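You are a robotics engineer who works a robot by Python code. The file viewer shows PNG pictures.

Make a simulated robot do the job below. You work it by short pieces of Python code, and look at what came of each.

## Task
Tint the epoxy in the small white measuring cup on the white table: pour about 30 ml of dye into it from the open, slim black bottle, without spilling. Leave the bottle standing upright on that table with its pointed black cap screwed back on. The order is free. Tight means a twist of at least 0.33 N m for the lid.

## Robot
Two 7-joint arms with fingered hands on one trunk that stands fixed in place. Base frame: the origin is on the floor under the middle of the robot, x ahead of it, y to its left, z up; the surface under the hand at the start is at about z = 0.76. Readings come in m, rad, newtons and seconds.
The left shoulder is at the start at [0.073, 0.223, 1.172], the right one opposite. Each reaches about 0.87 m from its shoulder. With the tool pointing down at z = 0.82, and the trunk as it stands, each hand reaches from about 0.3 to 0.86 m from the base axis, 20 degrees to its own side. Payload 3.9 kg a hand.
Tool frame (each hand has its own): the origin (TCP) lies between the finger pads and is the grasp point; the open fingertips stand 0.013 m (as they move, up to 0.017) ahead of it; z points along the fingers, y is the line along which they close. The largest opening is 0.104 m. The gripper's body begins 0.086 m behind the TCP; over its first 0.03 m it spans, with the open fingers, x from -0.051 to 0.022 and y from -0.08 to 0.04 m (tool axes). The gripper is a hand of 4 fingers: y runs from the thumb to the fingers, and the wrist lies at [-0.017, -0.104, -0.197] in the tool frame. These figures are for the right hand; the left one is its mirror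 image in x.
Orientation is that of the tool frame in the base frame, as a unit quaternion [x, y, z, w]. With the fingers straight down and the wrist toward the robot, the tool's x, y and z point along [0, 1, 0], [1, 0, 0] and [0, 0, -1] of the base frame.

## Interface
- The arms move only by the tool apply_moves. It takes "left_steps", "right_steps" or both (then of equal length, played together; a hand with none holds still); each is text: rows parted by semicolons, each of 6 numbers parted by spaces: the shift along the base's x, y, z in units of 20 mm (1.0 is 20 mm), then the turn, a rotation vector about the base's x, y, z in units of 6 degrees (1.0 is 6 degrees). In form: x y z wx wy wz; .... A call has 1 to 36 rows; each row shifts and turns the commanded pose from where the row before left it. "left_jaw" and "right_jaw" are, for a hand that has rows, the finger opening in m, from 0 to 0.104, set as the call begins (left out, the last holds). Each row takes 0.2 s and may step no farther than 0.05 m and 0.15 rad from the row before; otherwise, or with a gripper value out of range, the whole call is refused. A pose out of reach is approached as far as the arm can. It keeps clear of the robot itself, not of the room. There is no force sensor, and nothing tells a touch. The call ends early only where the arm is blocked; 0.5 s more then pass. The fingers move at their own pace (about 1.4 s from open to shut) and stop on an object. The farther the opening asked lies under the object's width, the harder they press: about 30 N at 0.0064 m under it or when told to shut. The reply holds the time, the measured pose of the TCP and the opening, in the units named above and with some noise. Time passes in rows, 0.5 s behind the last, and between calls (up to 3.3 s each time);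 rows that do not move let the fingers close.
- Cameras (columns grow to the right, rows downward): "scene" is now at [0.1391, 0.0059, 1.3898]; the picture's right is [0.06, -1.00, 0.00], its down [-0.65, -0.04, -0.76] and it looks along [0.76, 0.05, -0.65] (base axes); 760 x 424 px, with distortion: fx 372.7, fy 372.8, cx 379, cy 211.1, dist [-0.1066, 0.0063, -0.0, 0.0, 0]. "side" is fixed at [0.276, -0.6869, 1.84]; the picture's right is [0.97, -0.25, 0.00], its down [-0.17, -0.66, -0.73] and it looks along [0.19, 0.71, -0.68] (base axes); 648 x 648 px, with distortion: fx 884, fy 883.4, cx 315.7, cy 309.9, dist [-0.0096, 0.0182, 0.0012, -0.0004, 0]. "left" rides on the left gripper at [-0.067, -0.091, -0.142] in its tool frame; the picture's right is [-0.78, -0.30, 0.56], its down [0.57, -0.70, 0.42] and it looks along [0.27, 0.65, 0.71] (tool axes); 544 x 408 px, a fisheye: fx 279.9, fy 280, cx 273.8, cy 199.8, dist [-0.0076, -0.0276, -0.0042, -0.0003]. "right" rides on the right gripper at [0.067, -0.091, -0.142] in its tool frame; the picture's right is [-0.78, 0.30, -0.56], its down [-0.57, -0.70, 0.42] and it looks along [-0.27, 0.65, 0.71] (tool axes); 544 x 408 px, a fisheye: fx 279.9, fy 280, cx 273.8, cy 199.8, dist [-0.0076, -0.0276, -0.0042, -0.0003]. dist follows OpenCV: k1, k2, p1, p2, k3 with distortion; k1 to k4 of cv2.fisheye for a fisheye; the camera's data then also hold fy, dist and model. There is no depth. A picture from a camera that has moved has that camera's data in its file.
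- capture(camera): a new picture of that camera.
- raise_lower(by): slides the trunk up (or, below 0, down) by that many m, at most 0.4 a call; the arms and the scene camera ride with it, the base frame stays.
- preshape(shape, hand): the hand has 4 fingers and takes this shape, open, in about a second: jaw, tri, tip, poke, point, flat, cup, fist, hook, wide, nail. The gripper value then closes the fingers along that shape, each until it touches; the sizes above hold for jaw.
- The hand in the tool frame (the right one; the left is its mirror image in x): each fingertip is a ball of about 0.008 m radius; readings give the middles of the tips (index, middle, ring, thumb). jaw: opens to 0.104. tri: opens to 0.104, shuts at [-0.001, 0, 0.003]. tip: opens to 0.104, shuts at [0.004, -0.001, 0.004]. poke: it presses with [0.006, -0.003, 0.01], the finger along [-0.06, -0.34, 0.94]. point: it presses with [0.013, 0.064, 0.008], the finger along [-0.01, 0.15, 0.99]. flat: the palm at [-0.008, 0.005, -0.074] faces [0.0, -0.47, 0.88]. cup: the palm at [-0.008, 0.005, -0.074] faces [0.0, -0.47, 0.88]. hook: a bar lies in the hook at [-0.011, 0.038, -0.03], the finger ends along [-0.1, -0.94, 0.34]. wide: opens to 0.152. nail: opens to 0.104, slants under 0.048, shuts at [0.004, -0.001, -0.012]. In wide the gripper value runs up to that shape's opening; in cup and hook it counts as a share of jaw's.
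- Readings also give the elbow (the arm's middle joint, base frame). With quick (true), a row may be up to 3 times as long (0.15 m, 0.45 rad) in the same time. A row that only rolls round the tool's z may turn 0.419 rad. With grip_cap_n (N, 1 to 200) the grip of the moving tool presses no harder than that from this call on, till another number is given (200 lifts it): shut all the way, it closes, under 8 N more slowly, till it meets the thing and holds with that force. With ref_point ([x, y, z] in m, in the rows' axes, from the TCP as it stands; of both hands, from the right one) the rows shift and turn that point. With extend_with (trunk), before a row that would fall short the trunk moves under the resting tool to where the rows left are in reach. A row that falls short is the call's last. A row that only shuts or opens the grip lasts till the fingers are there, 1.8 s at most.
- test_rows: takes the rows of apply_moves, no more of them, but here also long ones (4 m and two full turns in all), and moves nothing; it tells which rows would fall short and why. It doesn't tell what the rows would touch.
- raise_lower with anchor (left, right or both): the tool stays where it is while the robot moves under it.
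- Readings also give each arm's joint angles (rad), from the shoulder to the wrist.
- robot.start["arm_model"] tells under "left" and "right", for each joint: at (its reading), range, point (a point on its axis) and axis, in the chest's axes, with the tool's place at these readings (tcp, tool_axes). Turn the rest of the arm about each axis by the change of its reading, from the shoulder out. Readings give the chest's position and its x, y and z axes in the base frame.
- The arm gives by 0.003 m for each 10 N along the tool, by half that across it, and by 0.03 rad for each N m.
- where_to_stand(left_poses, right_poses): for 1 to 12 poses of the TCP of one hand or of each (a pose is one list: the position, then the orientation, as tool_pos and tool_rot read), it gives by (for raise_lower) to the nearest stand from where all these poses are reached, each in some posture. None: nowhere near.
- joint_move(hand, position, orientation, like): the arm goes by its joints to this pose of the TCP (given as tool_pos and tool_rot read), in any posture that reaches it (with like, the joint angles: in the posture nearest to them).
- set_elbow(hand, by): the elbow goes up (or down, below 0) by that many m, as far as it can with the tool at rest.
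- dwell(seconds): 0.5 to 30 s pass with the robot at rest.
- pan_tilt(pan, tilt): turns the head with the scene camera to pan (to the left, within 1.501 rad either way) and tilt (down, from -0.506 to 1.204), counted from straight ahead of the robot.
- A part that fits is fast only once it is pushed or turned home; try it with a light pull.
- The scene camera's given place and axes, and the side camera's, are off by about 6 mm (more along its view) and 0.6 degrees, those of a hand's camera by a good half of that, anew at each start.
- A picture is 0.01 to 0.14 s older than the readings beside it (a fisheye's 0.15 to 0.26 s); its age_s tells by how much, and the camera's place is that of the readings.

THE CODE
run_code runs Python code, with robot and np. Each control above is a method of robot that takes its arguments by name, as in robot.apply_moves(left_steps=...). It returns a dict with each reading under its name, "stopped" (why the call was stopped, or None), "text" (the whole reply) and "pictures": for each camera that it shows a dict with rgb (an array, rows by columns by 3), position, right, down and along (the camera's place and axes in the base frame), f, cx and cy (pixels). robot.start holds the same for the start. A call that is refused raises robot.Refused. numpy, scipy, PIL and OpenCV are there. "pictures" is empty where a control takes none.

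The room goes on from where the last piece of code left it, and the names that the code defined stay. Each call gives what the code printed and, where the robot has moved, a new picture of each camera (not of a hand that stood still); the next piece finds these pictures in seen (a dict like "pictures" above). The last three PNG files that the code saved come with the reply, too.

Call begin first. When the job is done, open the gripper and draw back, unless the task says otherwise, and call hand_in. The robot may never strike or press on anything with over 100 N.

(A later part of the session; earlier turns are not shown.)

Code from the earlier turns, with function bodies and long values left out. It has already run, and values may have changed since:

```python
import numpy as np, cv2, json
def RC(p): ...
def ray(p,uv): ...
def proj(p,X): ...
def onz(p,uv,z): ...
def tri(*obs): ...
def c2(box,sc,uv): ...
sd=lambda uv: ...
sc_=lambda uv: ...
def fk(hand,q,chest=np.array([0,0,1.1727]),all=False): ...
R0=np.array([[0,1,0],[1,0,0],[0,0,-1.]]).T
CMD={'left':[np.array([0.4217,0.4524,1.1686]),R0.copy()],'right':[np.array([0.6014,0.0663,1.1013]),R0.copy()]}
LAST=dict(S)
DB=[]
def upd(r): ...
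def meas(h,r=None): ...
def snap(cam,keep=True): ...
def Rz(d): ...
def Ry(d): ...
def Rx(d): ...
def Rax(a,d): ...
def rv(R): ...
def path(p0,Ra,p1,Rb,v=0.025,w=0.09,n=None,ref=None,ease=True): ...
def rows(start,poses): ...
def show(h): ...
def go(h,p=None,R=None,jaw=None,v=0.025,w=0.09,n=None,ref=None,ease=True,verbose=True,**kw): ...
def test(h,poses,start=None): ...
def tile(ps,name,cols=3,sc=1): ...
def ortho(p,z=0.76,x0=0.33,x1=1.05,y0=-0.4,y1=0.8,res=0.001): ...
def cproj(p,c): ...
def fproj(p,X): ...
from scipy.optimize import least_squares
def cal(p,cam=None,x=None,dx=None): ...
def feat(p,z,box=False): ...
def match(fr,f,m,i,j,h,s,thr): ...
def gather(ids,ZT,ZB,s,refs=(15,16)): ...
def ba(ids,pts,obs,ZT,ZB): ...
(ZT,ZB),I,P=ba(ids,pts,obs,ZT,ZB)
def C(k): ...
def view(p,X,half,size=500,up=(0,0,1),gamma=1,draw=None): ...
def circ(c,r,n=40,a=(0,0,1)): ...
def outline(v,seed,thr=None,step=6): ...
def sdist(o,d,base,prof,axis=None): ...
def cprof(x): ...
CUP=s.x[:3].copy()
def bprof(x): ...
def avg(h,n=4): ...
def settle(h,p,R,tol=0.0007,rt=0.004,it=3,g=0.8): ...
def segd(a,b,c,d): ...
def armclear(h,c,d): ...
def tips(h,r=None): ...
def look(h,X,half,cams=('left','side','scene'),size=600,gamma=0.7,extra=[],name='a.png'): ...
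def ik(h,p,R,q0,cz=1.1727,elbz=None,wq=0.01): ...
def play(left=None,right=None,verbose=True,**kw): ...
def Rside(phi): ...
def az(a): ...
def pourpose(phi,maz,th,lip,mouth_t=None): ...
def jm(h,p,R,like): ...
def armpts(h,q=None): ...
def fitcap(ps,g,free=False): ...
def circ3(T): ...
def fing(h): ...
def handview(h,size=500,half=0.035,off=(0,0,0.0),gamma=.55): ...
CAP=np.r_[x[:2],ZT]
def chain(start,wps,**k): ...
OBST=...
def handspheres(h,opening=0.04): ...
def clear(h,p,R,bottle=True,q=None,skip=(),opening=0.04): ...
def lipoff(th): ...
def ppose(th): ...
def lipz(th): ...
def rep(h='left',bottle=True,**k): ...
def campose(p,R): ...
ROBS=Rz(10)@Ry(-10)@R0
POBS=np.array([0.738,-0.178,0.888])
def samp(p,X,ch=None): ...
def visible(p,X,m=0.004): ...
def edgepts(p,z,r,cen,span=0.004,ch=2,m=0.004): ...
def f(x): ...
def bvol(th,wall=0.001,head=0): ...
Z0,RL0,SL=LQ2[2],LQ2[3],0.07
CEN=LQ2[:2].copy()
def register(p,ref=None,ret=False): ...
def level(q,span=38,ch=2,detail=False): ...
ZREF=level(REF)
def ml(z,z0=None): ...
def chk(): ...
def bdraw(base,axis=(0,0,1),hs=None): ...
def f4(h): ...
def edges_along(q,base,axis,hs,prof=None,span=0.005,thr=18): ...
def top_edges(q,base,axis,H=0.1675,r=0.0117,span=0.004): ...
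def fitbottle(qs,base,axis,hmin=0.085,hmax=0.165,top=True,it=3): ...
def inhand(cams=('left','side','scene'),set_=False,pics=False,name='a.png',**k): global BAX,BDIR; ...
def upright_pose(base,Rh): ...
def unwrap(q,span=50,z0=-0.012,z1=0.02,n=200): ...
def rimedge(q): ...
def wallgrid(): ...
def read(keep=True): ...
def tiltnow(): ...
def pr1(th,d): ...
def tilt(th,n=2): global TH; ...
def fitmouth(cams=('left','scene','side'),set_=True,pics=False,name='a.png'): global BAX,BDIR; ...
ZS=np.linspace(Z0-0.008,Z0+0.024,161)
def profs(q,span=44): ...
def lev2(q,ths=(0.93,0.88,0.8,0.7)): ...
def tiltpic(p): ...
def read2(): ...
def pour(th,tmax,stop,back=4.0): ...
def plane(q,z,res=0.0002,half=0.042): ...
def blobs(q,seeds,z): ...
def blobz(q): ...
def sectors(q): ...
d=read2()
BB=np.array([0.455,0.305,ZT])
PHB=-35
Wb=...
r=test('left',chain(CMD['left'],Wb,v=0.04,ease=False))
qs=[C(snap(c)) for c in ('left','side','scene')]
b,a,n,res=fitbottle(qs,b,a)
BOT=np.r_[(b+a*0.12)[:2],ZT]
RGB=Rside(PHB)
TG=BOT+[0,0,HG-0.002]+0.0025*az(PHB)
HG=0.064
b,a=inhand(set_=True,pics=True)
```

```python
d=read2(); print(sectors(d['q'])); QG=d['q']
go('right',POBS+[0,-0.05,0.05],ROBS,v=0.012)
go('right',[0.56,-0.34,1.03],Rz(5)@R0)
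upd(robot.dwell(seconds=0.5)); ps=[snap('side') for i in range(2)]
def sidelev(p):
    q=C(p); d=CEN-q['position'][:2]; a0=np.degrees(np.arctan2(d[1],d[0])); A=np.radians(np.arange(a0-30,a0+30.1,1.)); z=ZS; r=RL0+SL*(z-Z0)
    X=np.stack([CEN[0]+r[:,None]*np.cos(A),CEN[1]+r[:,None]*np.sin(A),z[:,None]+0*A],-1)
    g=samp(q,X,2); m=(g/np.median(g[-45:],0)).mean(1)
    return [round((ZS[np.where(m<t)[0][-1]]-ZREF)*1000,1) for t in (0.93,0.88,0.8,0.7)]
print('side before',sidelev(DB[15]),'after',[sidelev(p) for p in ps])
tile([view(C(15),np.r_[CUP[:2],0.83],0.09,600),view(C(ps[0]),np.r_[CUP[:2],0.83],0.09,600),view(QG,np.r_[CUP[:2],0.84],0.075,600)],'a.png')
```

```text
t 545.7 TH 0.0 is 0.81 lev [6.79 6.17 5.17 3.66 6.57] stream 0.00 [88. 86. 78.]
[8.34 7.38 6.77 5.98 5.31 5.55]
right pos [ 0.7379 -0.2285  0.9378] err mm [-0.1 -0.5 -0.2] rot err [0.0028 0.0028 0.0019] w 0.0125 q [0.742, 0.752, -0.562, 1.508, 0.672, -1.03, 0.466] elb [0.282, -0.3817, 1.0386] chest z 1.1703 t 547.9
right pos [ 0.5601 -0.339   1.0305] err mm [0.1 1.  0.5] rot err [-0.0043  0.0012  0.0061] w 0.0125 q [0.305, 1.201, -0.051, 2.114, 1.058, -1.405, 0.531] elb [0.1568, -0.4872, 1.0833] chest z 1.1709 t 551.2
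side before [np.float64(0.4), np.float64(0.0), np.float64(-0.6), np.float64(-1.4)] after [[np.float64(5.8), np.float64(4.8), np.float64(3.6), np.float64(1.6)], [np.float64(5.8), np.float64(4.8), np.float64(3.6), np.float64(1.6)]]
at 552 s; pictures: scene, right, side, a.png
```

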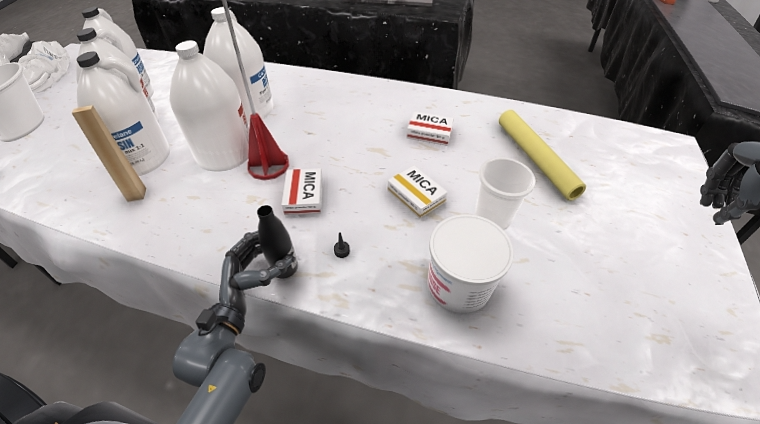

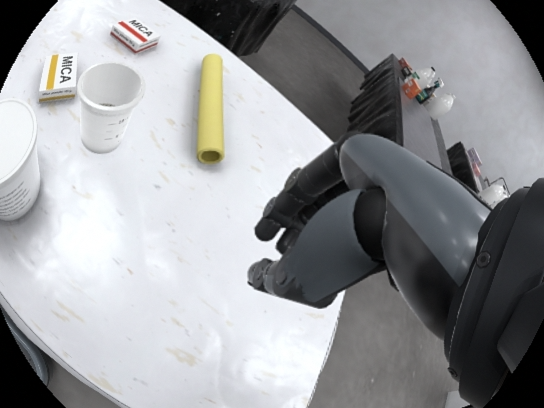

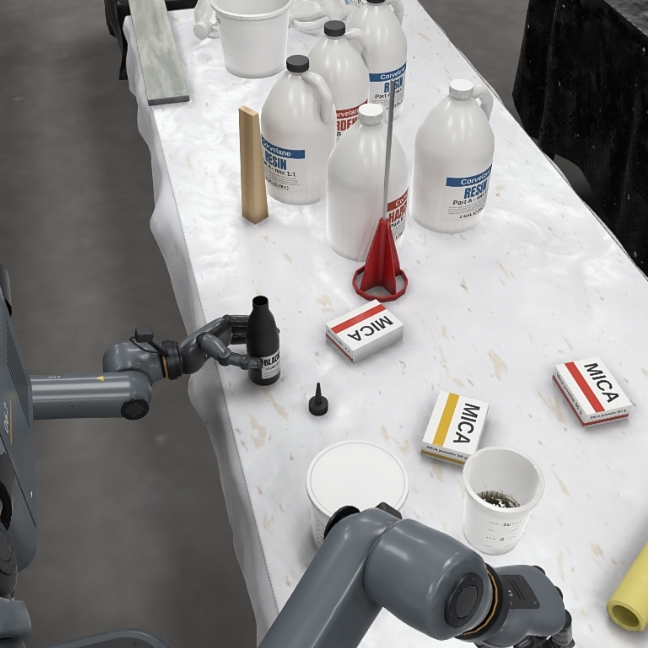

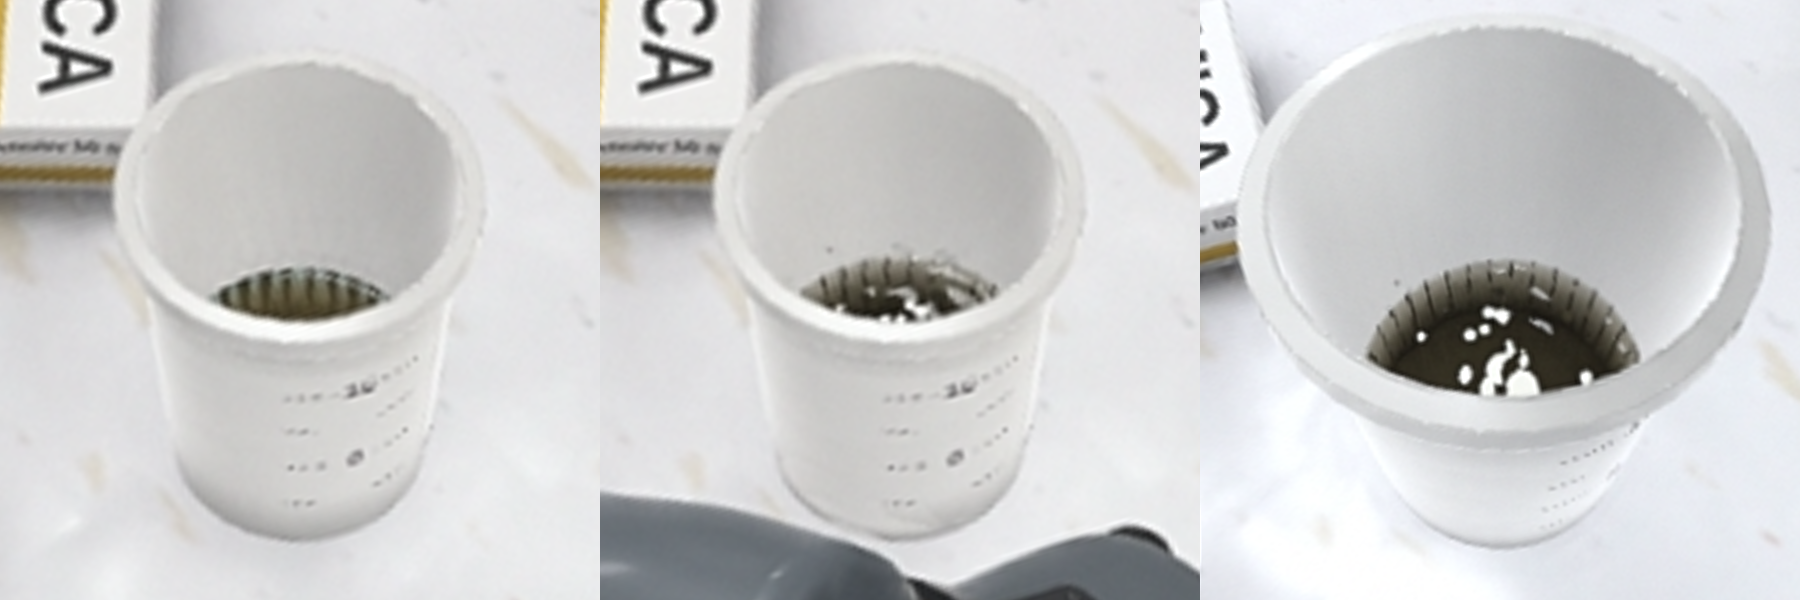

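```python
OBST['bottle']=(BOT[0],BOT[1],0.026,0.928)
def lhclear():
    p,R=meas('left'); Hs=handspheres('left',0.05); A=np.c_[p+Hs[:,:3]@R.T,Hs[:,3]]
    p,R=meas('right'); Hs=handspheres('right',0.04); pos,Rm,pts,ax=armpts('right'); e=pts[5]+0.06*ax[5]*SG
    B=np.vstack([np.c_[p+Hs[:,:3]@R.T,Hs[:,3]]]+[np.r_[pts[4]+(e-pts[4])*s,0.045] for s in np.linspace(0,1,6)])
    return round(float((np.linalg.norm(A[:,None,:3]-B[None,:,:3],axis=2)-A[:,None,3]-B[None,:,3]).min()),3)
pos,Rm,pts,ax=armpts('right'); print(ax[5]); SG=1 if ax[5][1]>0 else -1; print(SG)
upd(robot.preshape(shape='tri',hand='right'))
RCR=Rz(45)@R0
Wc=[([0.54,0.0,1.04],Rz(30)@R0),(np.r_[CAP[:2],1.0],RCR),(np.r_[CAP[:2],0.86],RCR),(np.r_[CAP[:2],0.774],RCR)]
r=test('right',chain(CMD['right'],Wc,v=0.04,ease=False))
if 'every row' in r['text']:
    go('right',*Wc[0],jaw=0.048); go('right',*Wc[1]); rep('right',False); print(lhclear())
    upd(robot.dwell(seconds=0.6)); pr1_=snap('right')
    go('right',*Wc[2],v=0.014); rep('right',False); print(lhclear(),armpts('right')[3][5])
    upd(robot.dwell(seconds=0.6)); pr2_=snap('right')
```

```text
[ 0.4819 -0.8209  0.3063]
-1
every row is in reach
right fingertips at the last pose, as now bent (base frame): [[0.555, 0.262, 0.771], [0.571, 0.246, 0.77], [0.539, 0.187, 0.826], [0.481, 0.171, 0.773]]
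right pos [0.5389 0.0009 1.0411] err mm [-1.1  0.9  1.1] rot err [-0.0015  0.0055 -0.    ] w 0.0477 q [0.963, 0.682, -0.738, 2.107, 0.86, -1.566, 0.771] elb [0.3265, -0.3458, 1.0724] chest z 1.1709 t 557.1
right pos [0.5207 0.2136 0.9996] err mm [-1.7  1.7 -0.4] rot err [0.0008 0.0018 0.0032] w 0.0477 q [1.22, 0.201, -1.012, 1.639, 0.784, -1.365, 0.726] elb [0.3628, -0.1932, 1.0882] chest z 1.1687 t 560.1
   clear [('bottle', (0.091, 'hand0')), ('cap', (0.166, 'hand18')), ('tub', (0.175, 'hand18'))]
0.17
right pos [0.5229 0.2125 0.8594] err mm [ 0.5  0.6 -0.6] rot err [0.0008 0.0018 0.0032] w 0.0477 q [1.03, 0.175, -1.203, 1.52, 0.595, -1.119, 0.742] elb [0.3351, -0.1998, 1.0328] chest z 1.1711 t 564.1
   clear [('cap', (0.027, 'hand18')), ('bottle', (0.062, 'hand3')), ('table', (0.086, 'hand12'))]
0.084 [ 0.9033 -0.1383  0.4061]
at 565 s; pictures: scene, right, side
```

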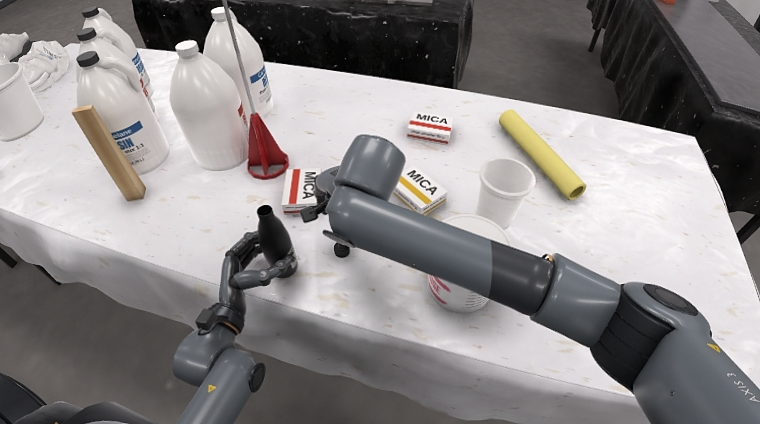

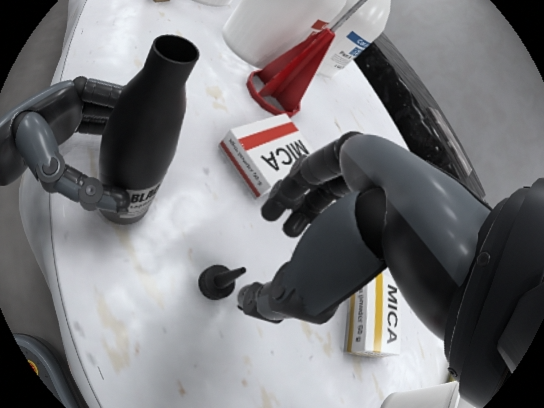

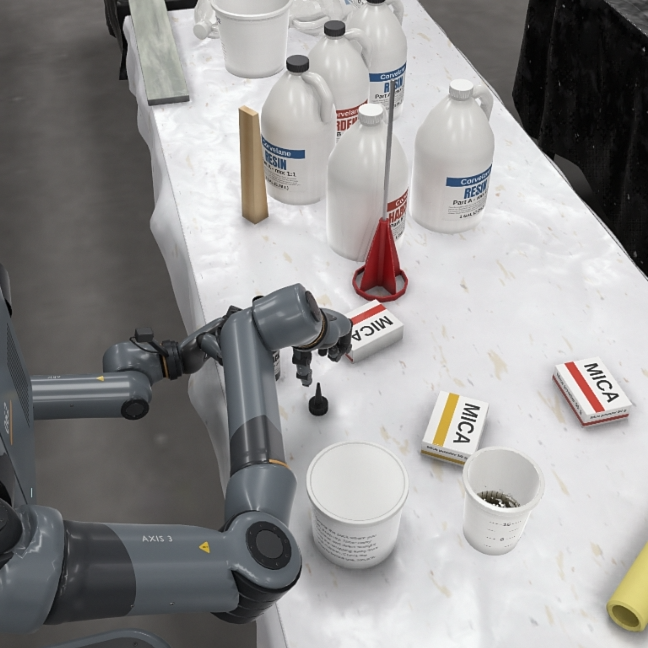

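```python
_clear=clear
def clear(h,p,R,bottle=True,q=None,skip=(),opening=0.04):
    out=dict(_clear(h,p,R,bottle,q if h=='left' else None,skip,opening))
    if h=='right' and q is not None:
        pos,Rm,pts,ax=armpts(h,q); e=pts[5]-0.06*ax[5]; X=np.array([pts[4]+(e-pts[4])*s for s in np.linspace(0,1,8)]+[pts[3]]); r=np.r_[np.full(8,0.045),0.07]
        for k,(x,y,rr,zt) in OBST.items():
            if k in skip: continue
            a=np.hypot(X[:,0]-x,X[:,1]-y)-rr; b=X[:,2]-zt; d=(np.where((a>0)&(b>0),np.hypot(a,b),np.maximum(a,b))-r).min()
            if k not in out or d<out[k][0]: out[k]=(round(float(d),3),'arm')
    return sorted(out.items(),key=lambda t:t[1][0])[:3]
pl=snap('left'); psd=snap('side')
O=[]
for p in (pr1_,pr2_,pl,psd):
    v=view(C(p),CAP+[0,0,0.025],0.04,500); c=outline(v,CAP+[0,0,0.007],step=4,thr=105); O.append((v,ray(v,c)))
def cprof(x): return [(0,x[2]),(x[3],x[2]),(x[3]+.0005,x[4]),(x[5],x[6])]
f=lambda x:np.concatenate([sdist(v['position'],d,[x[0],x[1],ZT],cprof(x)) for v,d in O])*1000
s=least_squares(f,[CAP[0],CAP[1],0.015,0.0147,0.006,0.06,0.002],loss='cauchy',f_scale=0.4,diff_step=1e-4,x_scale=0.01); print('cap',s.x,np.median(abs(s.fun)))
CAP=np.r_[s.x[:2],ZT]; CP=cprof(s.x)
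tile([view(C(p),CAP+[0,0,.025],0.04,600,gamma=.6,draw=[circ(CAP+[0,0,h],r,24) for h,r in CP]) for p in (pr2_,pl,psd)],'a.png')
PC=CAP-RCR@[-0.0008,0.0015,0]; PC[2]=0.7742; print(PC)
go('right',PC+[0,0,0.035],RCR,v=0.01); rep('right',False); print(lhclear())
go('right',PC+[0,0,0.008],RCR,v=0.006); rep('right',False); print(lhclear()); f4('right')
```

```text
cap [0.5222 0.2106 0.0154 0.0143 0.006  0.0592 0.0022] 0.4540140472785498
[0.5206 0.2101 0.7742]
right pos [0.5213 0.2113 0.8082] err mm [ 0.7  1.2 -1. ] rot err [0.0008 0.0018 0.0032] w 0.0477 q [0.974, 0.157, -1.272, 1.44, 0.536, -1.016, 0.756] elb [0.3265, -0.1982, 1.0139] chest z 1.1715 t 566.6
   clear [('cap', (0.002, 'hand6')), ('table', (0.035, 'hand12')), ('bottle', (0.059, 'hand4'))]
0.08
right pos [0.5211 0.2115 0.7822] err mm [0.5 1.4 0. ] rot err [0.0008 0.0018 0.0032] w 0.0477 q [0.942, 0.136, -1.299, 1.381, 0.503, -0.96, 0.756] elb [0.3196, -0.1949, 1.0048] chest z 1.1715 t 568.4
   clear [('cap', (0.002, 'hand6')), ('table', (0.009, 'hand12')), ('micaR', (0.049, 'hand2'))]
0.072
568.4 w 0.0477 [[0.0103, 0.0316, 0.0034], [-0.011, 0.0303, 0.0034], [-0.0296, -0.0072, -0.0542], [-0.0005, -0.0331, 0.003]]
at 568 s; pictures: scene, right, side, a.png
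```

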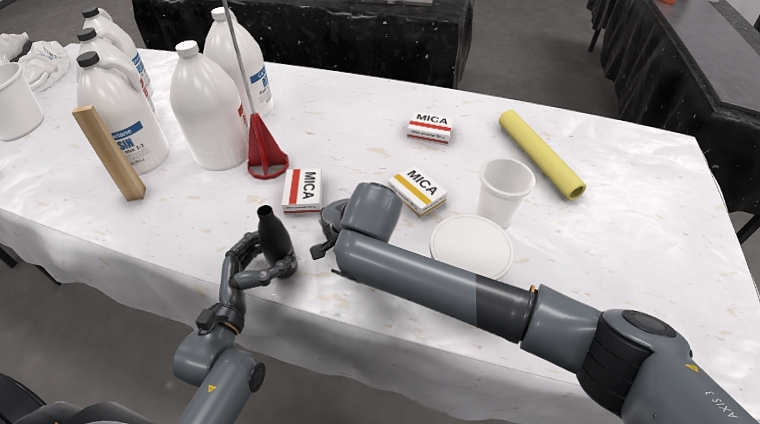

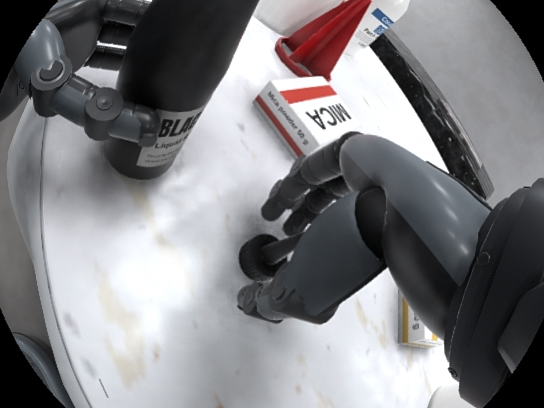

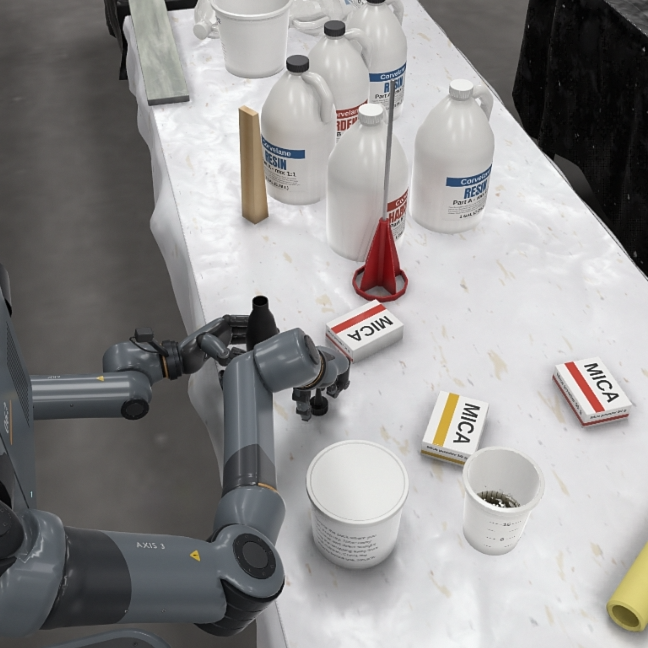

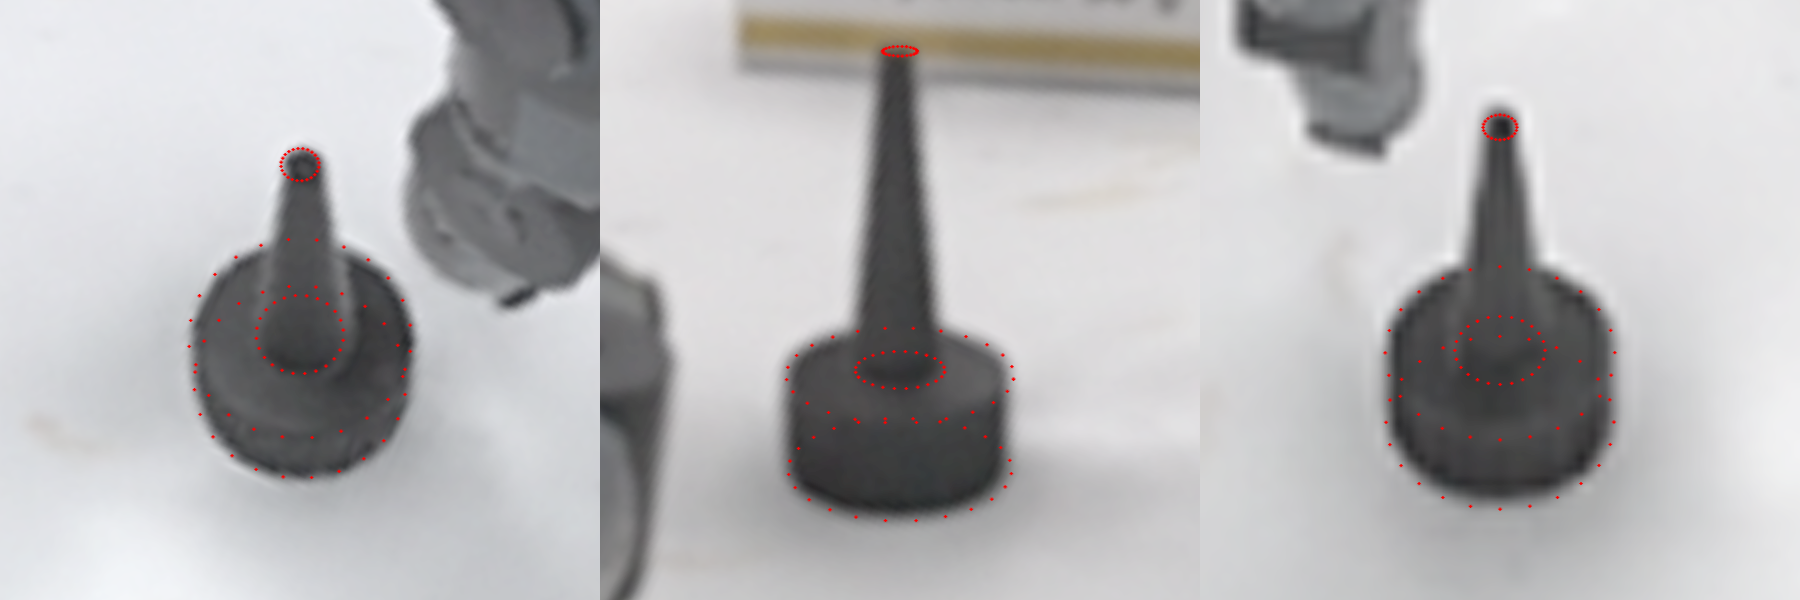

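```python
go('right',PC+[-0.0003,-0.0008,-0.0004],RCR,n=6)
ims=[]
for w in (0.034,0.028,0.0235):
    go('right',jaw=w,n=4,verbose=False,grip_cap_n=200); upd(robot.dwell(seconds=0.5)); fing('right')
show('right'); ims.append(handview('right'))
CAPGRIP=meas('right')
go('right',CMD['right'][0]+[0,0,0.006],n=5); upd(robot.dwell(seconds=0.6)); fing('right'); ims.append(handview('right')); pl0=snap('left')
for i in range(3):
    upd(robot.dwell(seconds=4)); fing('right')
ims.append(handview('right')); pl=snap('left')
tile(ims+[view(C(p),CAP+[0,0,.03],0.04,500,gamma=.6,draw=[circ(CAP+[0,0,h+.006],r,24) for h,r in CP]) for p in (pl0,pl)],'a.png')
```

```text
right pos [0.5199 0.21   0.7736] err mm [-0.4  0.7 -0.2] rot err [0.0008 0.0018 0.0032] w 0.0477 q [0.932, 0.129, -1.307, 1.361, 0.494, -0.942, 0.756] elb [0.3171, -0.1951, 1.0033] chest z 1.1715 t 569.9
572.0 w 0.0332 [0.0095, 0.0248, 0.005] [-0.0113, 0.0254, 0.0041] [-0.0001, -0.0264, 0.0036] (array([-0.0016,  0.0004]), np.float64(0.02682638071560585))
574.2 w 0.0291 [0.0093, 0.0228, 0.0044] [-0.011, 0.0224, 0.0045] [0.0, -0.0211, 0.0036] (array([-0.0004,  0.0019]), np.float64(0.023033115303136315))
576.0 w 0.0258 [0.0082, 0.0209, 0.0044] [-0.0109, 0.0209, 0.0032] [-0.0004, -0.019, 0.0033] (array([-0.0013,  0.0021]), np.float64(0.02110297303495712))
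right pos [0.5198 0.2102 0.7738] err mm [-0.5  0.9  0. ] rot err [0.0008 0.0018 0.0032] w 0.0258 q [0.932, 0.129, -1.307, 1.361, 0.492, -0.942, 0.756] elb [0.3171, -0.1951, 1.0033] chest z 1.1715 t 576.0
right pos [0.519  0.2094 0.78  ] err mm [-1.3  0.1  0.2] rot err [0.0008 0.0018 0.0032] w 0.0265 q [0.935, 0.136, -1.299, 1.381, 0.497, -0.956, 0.754] elb [0.3174, -0.1992, 1.0032] chest z 1.1715 t 577.5
578.1 w 0.0263 [0.0088, 0.0203, 0.0023] [-0.0108, 0.021, 0.0042] [0.0006, -0.0185, 0.0024] (array([-0.0017,  0.0022]), np.float64(0.020866033689603963))
582.1 w 0.0261 [0.0088, 0.0203, 0.0023] [-0.0108, 0.021, 0.0042] [0.0006, -0.0185, 0.0024] (array([-0.0017,  0.0022]), np.float64(0.020866033689603963))
586.1 w 0.026 [0.0087, 0.0214, 0.0035] [-0.0111, 0.0211, 0.0024] [0.0006, -0.0185, 0.0024] (array([-0.0009,  0.0026]), np.float64(0.021134690596120782))
590.1 w 0.0261 [0.009, 0.0216, 0.0029] [-0.0111, 0.0211, 0.0024] [0.0006, -0.0185, 0.0024] (array([-0.0006,  0.0027]), np.float64(0.02121129625866067))
at 590 s; pictures: scene, right, side, a.png
```

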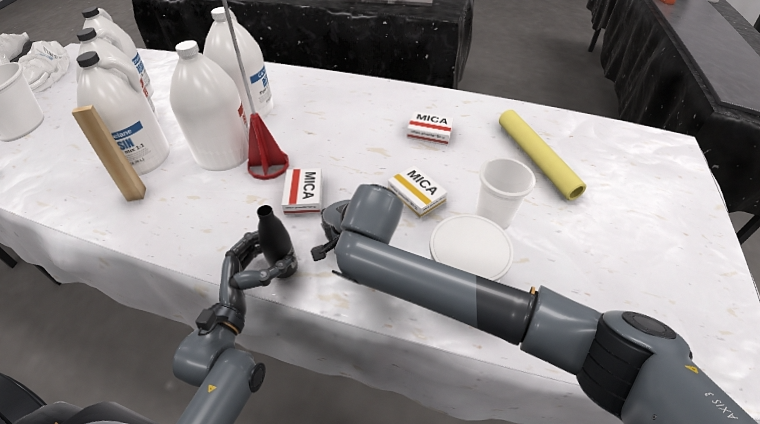

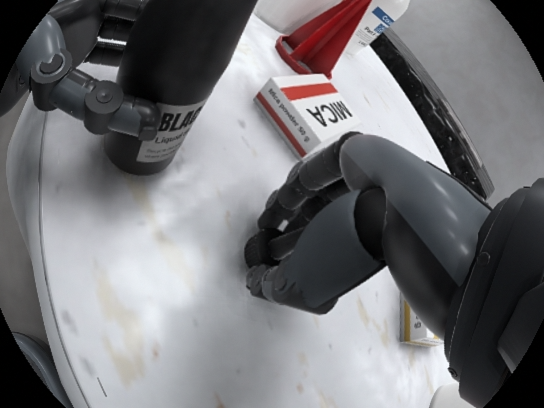

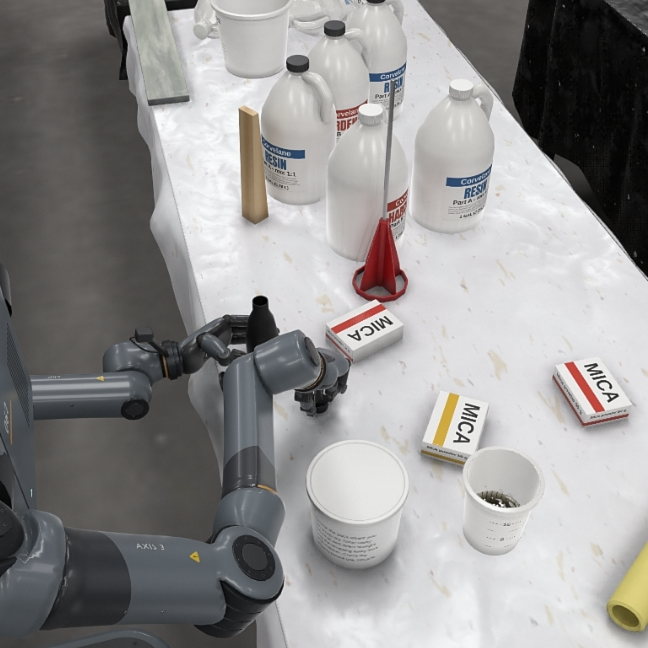

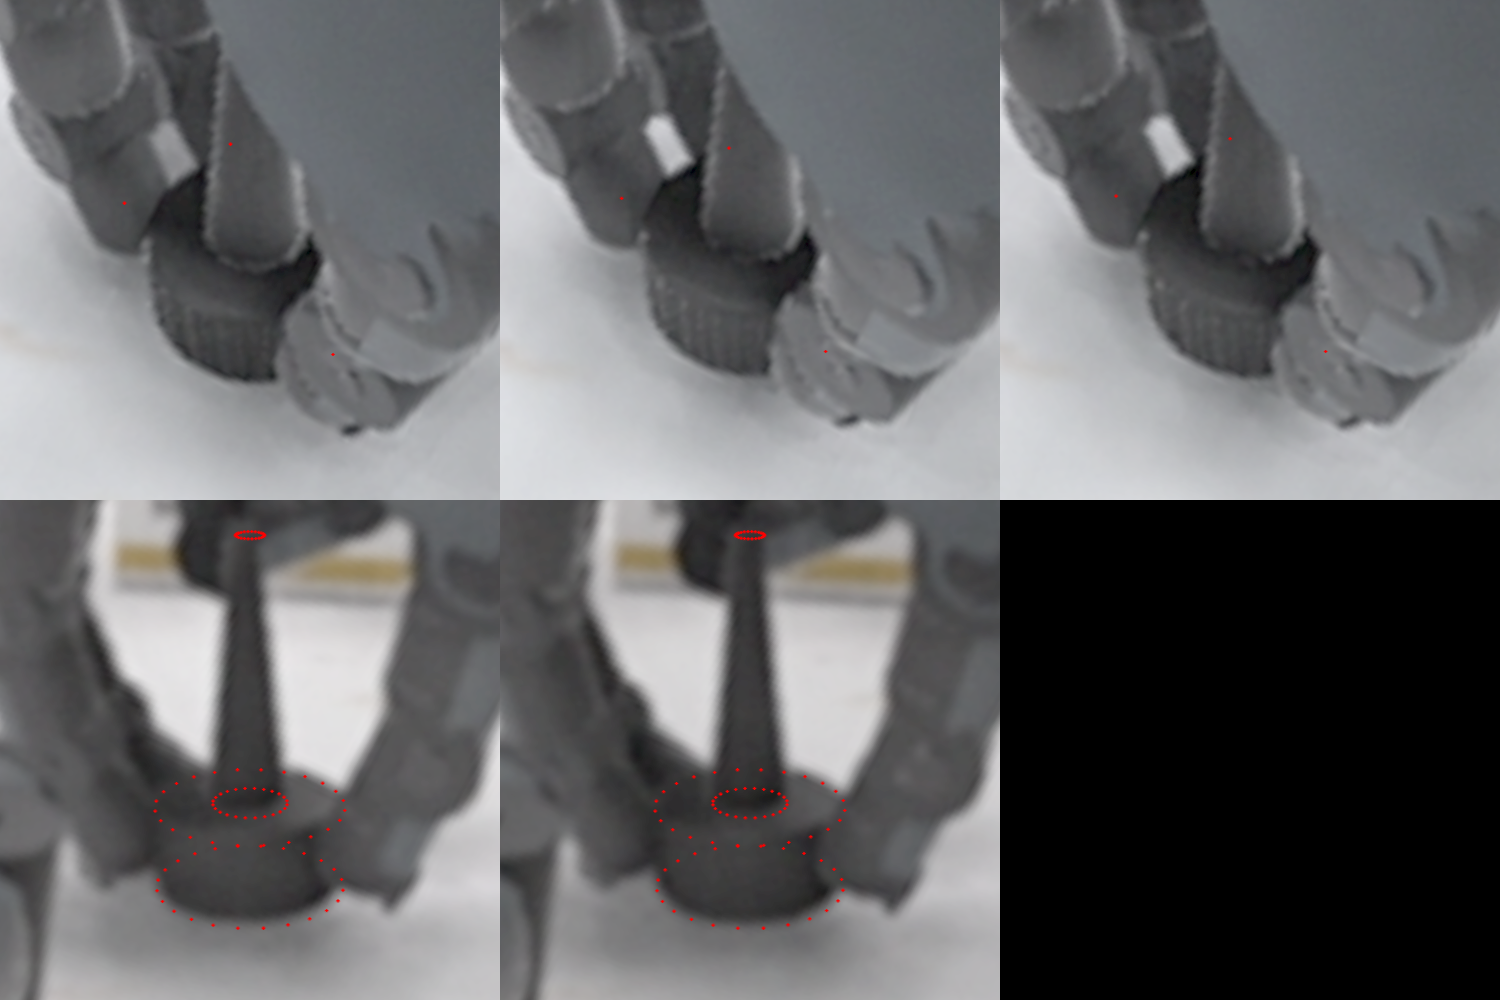

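```python
CAPT=np.array([-0.001,0.0022,0.0137])   # cap's bottom centre in the right tool frame
YAW=105
def cappose(bottom,yaw): R=Rz(yaw)@R0; return np.array(bottom)-R@CAPT,R
MOUTH=BOT+[0,0,0.1675]
Wd=[(np.r_[CMD['right'][0][:2],0.965],RCR),cappose(MOUTH+[0,0,0.025],YAW),cappose(MOUTH+[0,0,0.012],YAW)]
r=test('right',chain(CMD['right'],Wd,v=0.04,w=0.14,ease=False)+[cappose(MOUTH+[0,0,-0.012],y) for y in np.arange(YAW,-1,-15)])
if 'every row' in r['text']:
    go('right',*Wd[0],v=0.012); fing('right')
    assert LAST['right_width']>0.0245
    go('right',*Wd[1],v=0.012,w=0.07,ref=CAPT); fing('right'); rep('right',False,skip=('cap',)); print(lhclear())
    go('right',*Wd[2],v=0.004); upd(robot.dwell(seconds=0.7)); fing('right')
    def capview(cams=('left','right','scene','side'),half=0.04,name='a.png',draw=True):
        ps=[C(snap(c)) for c in cams]; p,R=meas('right'); cb=p+R@CAPT; ax_=-R[:,2]
        dr=[circ(cb+ax_*h,0.0148,24,ax_) for h in (0,0.0143)]+[circ(cb+ax_*0.059,0.002,8,ax_),circ(MOUTH,0.0117,24)] if draw else None
        tile([view(q,MOUTH+[0,0,0.012],half,700,gamma=.6,draw=dr) for q in ps],name,cols=2); return ps
    ps=capview()
```

```text
every row is in reach
right fingertips at the last pose, as now bent (base frame): [[0.473, 0.316, 0.925], [0.473, 0.296, 0.925], [0.448, 0.277, 0.992], [0.433, 0.307, 0.926]]
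right pos [0.5187 0.2097 0.9654] err mm [-1.6  0.4  0.4] rot err [0.0008 0.0018 0.0032] w 0.0261 q [1.162, 0.209, -1.063, 1.644, 0.733, -1.311, 0.735] elb [0.3572, -0.1977, 1.0706] chest z 1.1709 t 595.4
595.4 w 0.0261 [0.009, 0.0216, 0.0029] [-0.0111, 0.0211, 0.0024] [0.0006, -0.0185, 0.0024] (array([-0.0006,  0.0027]), np.float64(0.02121129625866067))
right pos [0.4556 0.3037 0.9641] err mm [ 1.5  0.7 -1.1] rot err [-0.002  -0.0003 -0.0032] w 0.026 q [1.421, -0.021, -1.044, 1.199, 1.52, -1.155, -0.456] elb [0.3589, -0.116, 1.1293] chest z 1.1716 t 600.4
600.4 w 0.026 [0.009, 0.0216, 0.0029] [-0.0111, 0.0211, 0.0024] [-0.0005, -0.0197, 0.0019] (array([-0.0006,  0.0021]), np.float64(0.02175885682939305))
   clear [('bottle', (0.022, 'hand0')), ('micaR', (0.171, 'hand12')), ('table', (0.191, 'hand12'))]
0.103
right pos [0.453  0.3034 0.9524] err mm [-1.1  0.4  0.2] rot err [-0.0022  0.0017 -0.0032] w 0.025 q [1.4, -0.03, -1.058, 1.192, 1.508, -1.14, -0.466] elb [0.3545, -0.1116, 1.1243] chest z 1.1715 t 601.7
602.4 w 0.0265 [0.0092, 0.0207, 0.0038] [-0.0111, 0.0211, 0.0024] [-0.0003, -0.0191, 0.0021] (array([-0.0013,  0.0022]), np.float64(0.02130138845138304))
at 602 s; pictures: scene, right, side, a.png
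```

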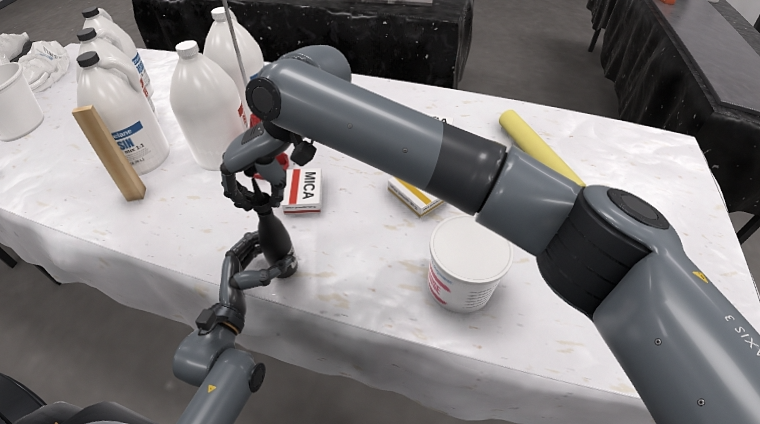

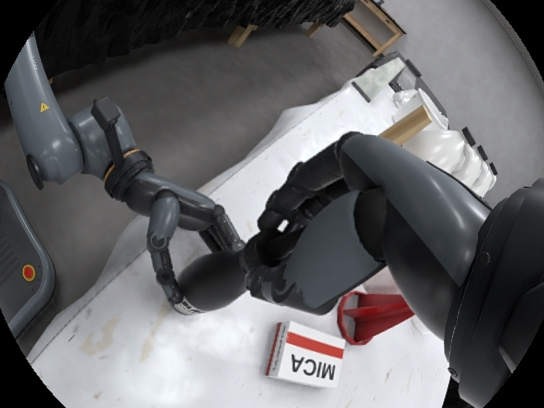

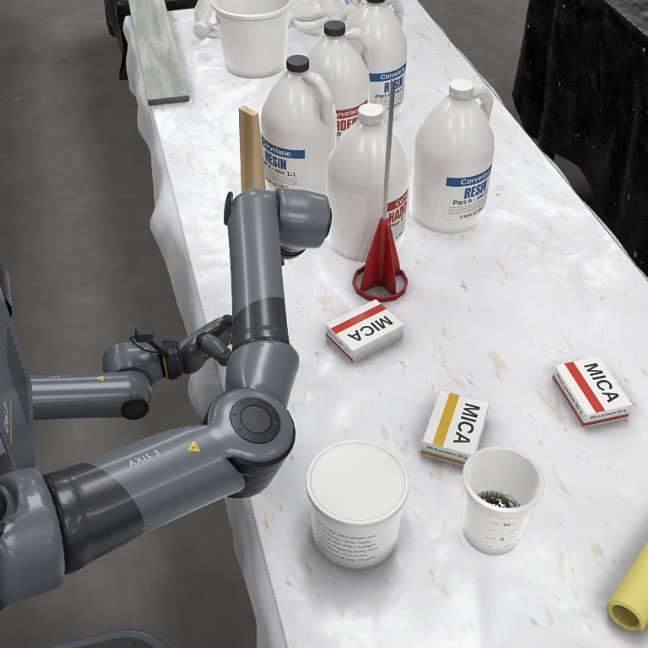

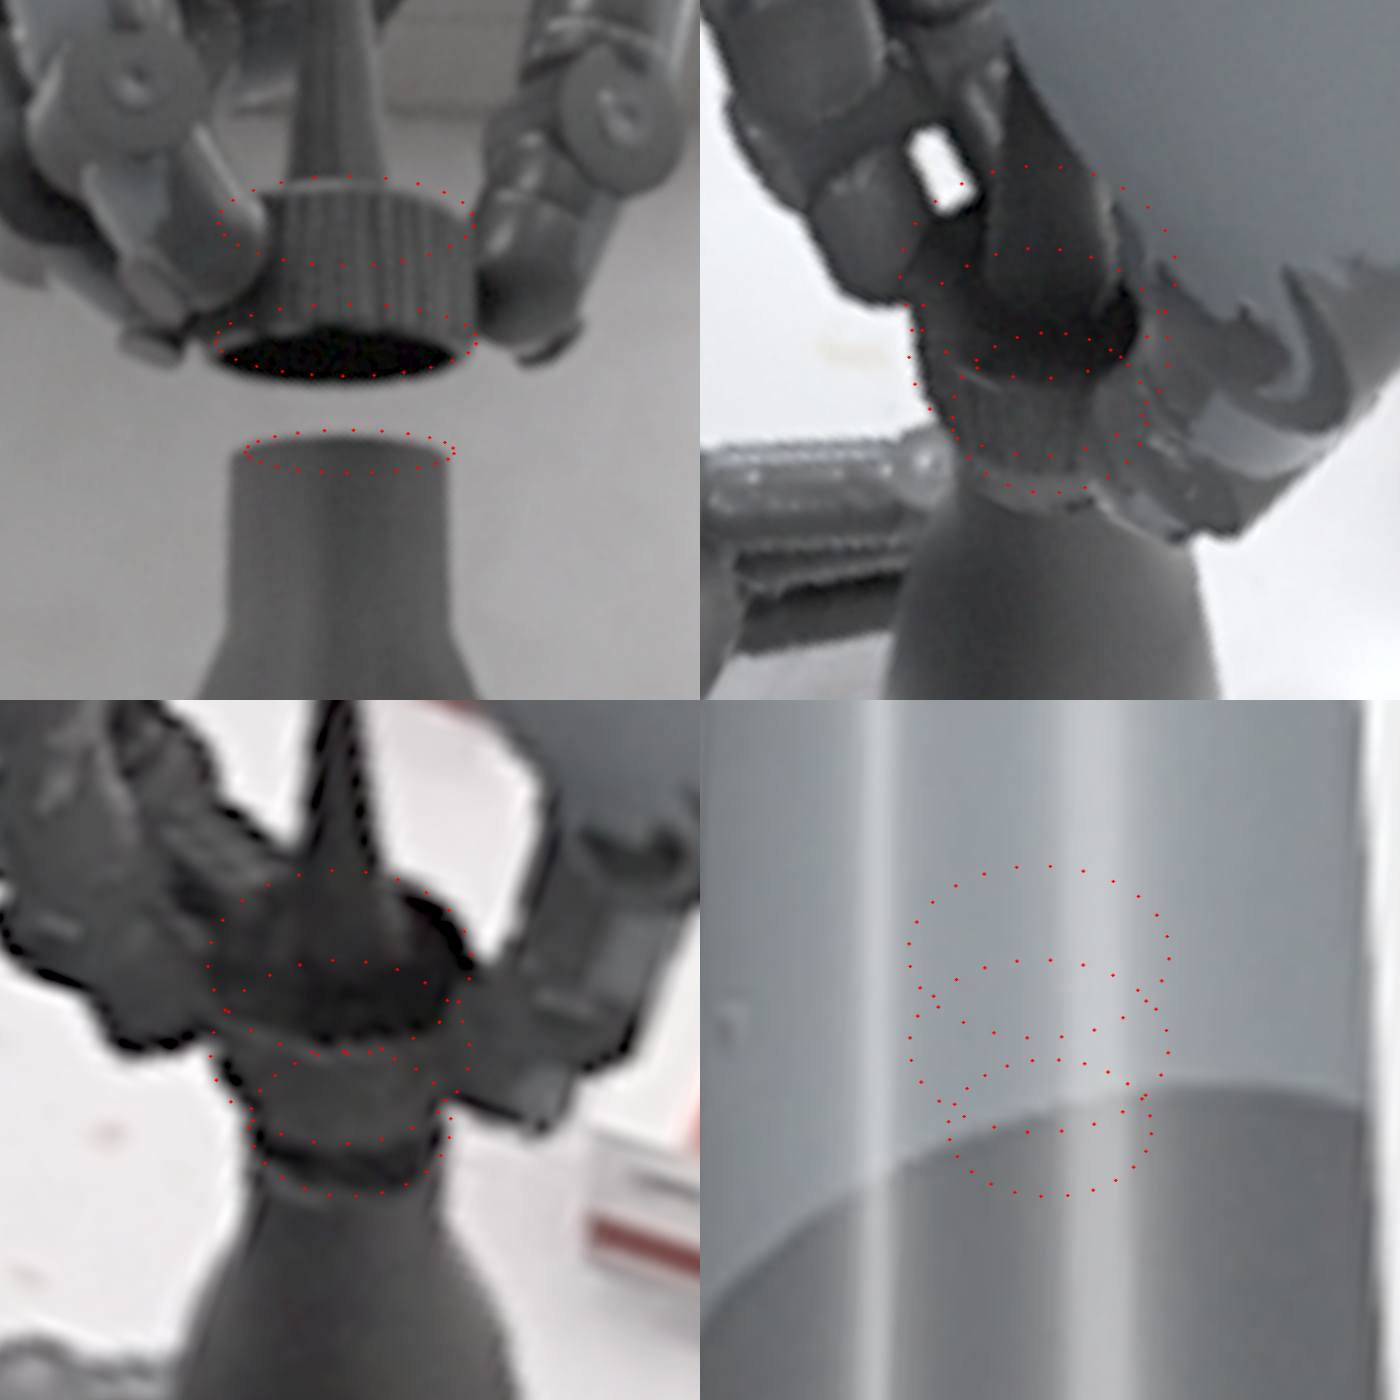

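```python
go('left',jaw=0.0435,n=3,verbose=False); upd(robot.dwell(seconds=0.5)); f4('left'); show('left')
go('right',CMD['right'][0]+[0.0008,0,-0.008],n=6); upd(robot.dwell(seconds=0.7)); fing('right')
ps=capview(cams=('left','right','scene'),half=0.03,draw=False)
```

```text
604.2 w 0.0458 [[-0.0102, 0.0311, 0.0039], [0.0114, 0.0306, 0.0039], [0.0314, 0.031, 0.0], [0.0015, -0.0313, 0.0033]]
left pos [0.4569 0.3053 0.8244] err mm [0.4 1.3 1.4] rot err [-0.0009  0.0018  0.0005] w 0.0458 q [-0.621, 0.187, -0.108, 1.939, 0.237, 0.248, 1.487] elb [-0.0848, 0.2613, 0.9241] chest z 1.1715 t 604.2
right pos [0.455  0.302  0.9456] err mm [ 0.1 -1.   1.4] rot err [-0.002  -0.0003 -0.0032] w 0.0251 q [1.389, -0.031, -1.066, 1.185, 1.503, -1.131, -0.475] elb [0.3529, -0.1146, 1.1205] chest z 1.1715 t 605.9
606.6 w 0.025 [0.0092, 0.0207, 0.0038] [-0.011, 0.0207, 0.003] [-0.0001, -0.0185, 0.0027] (array([-0.0009,  0.0024]), np.float64(0.020908295229850795))
at 607 s; pictures: scene, right, side, a.png
```

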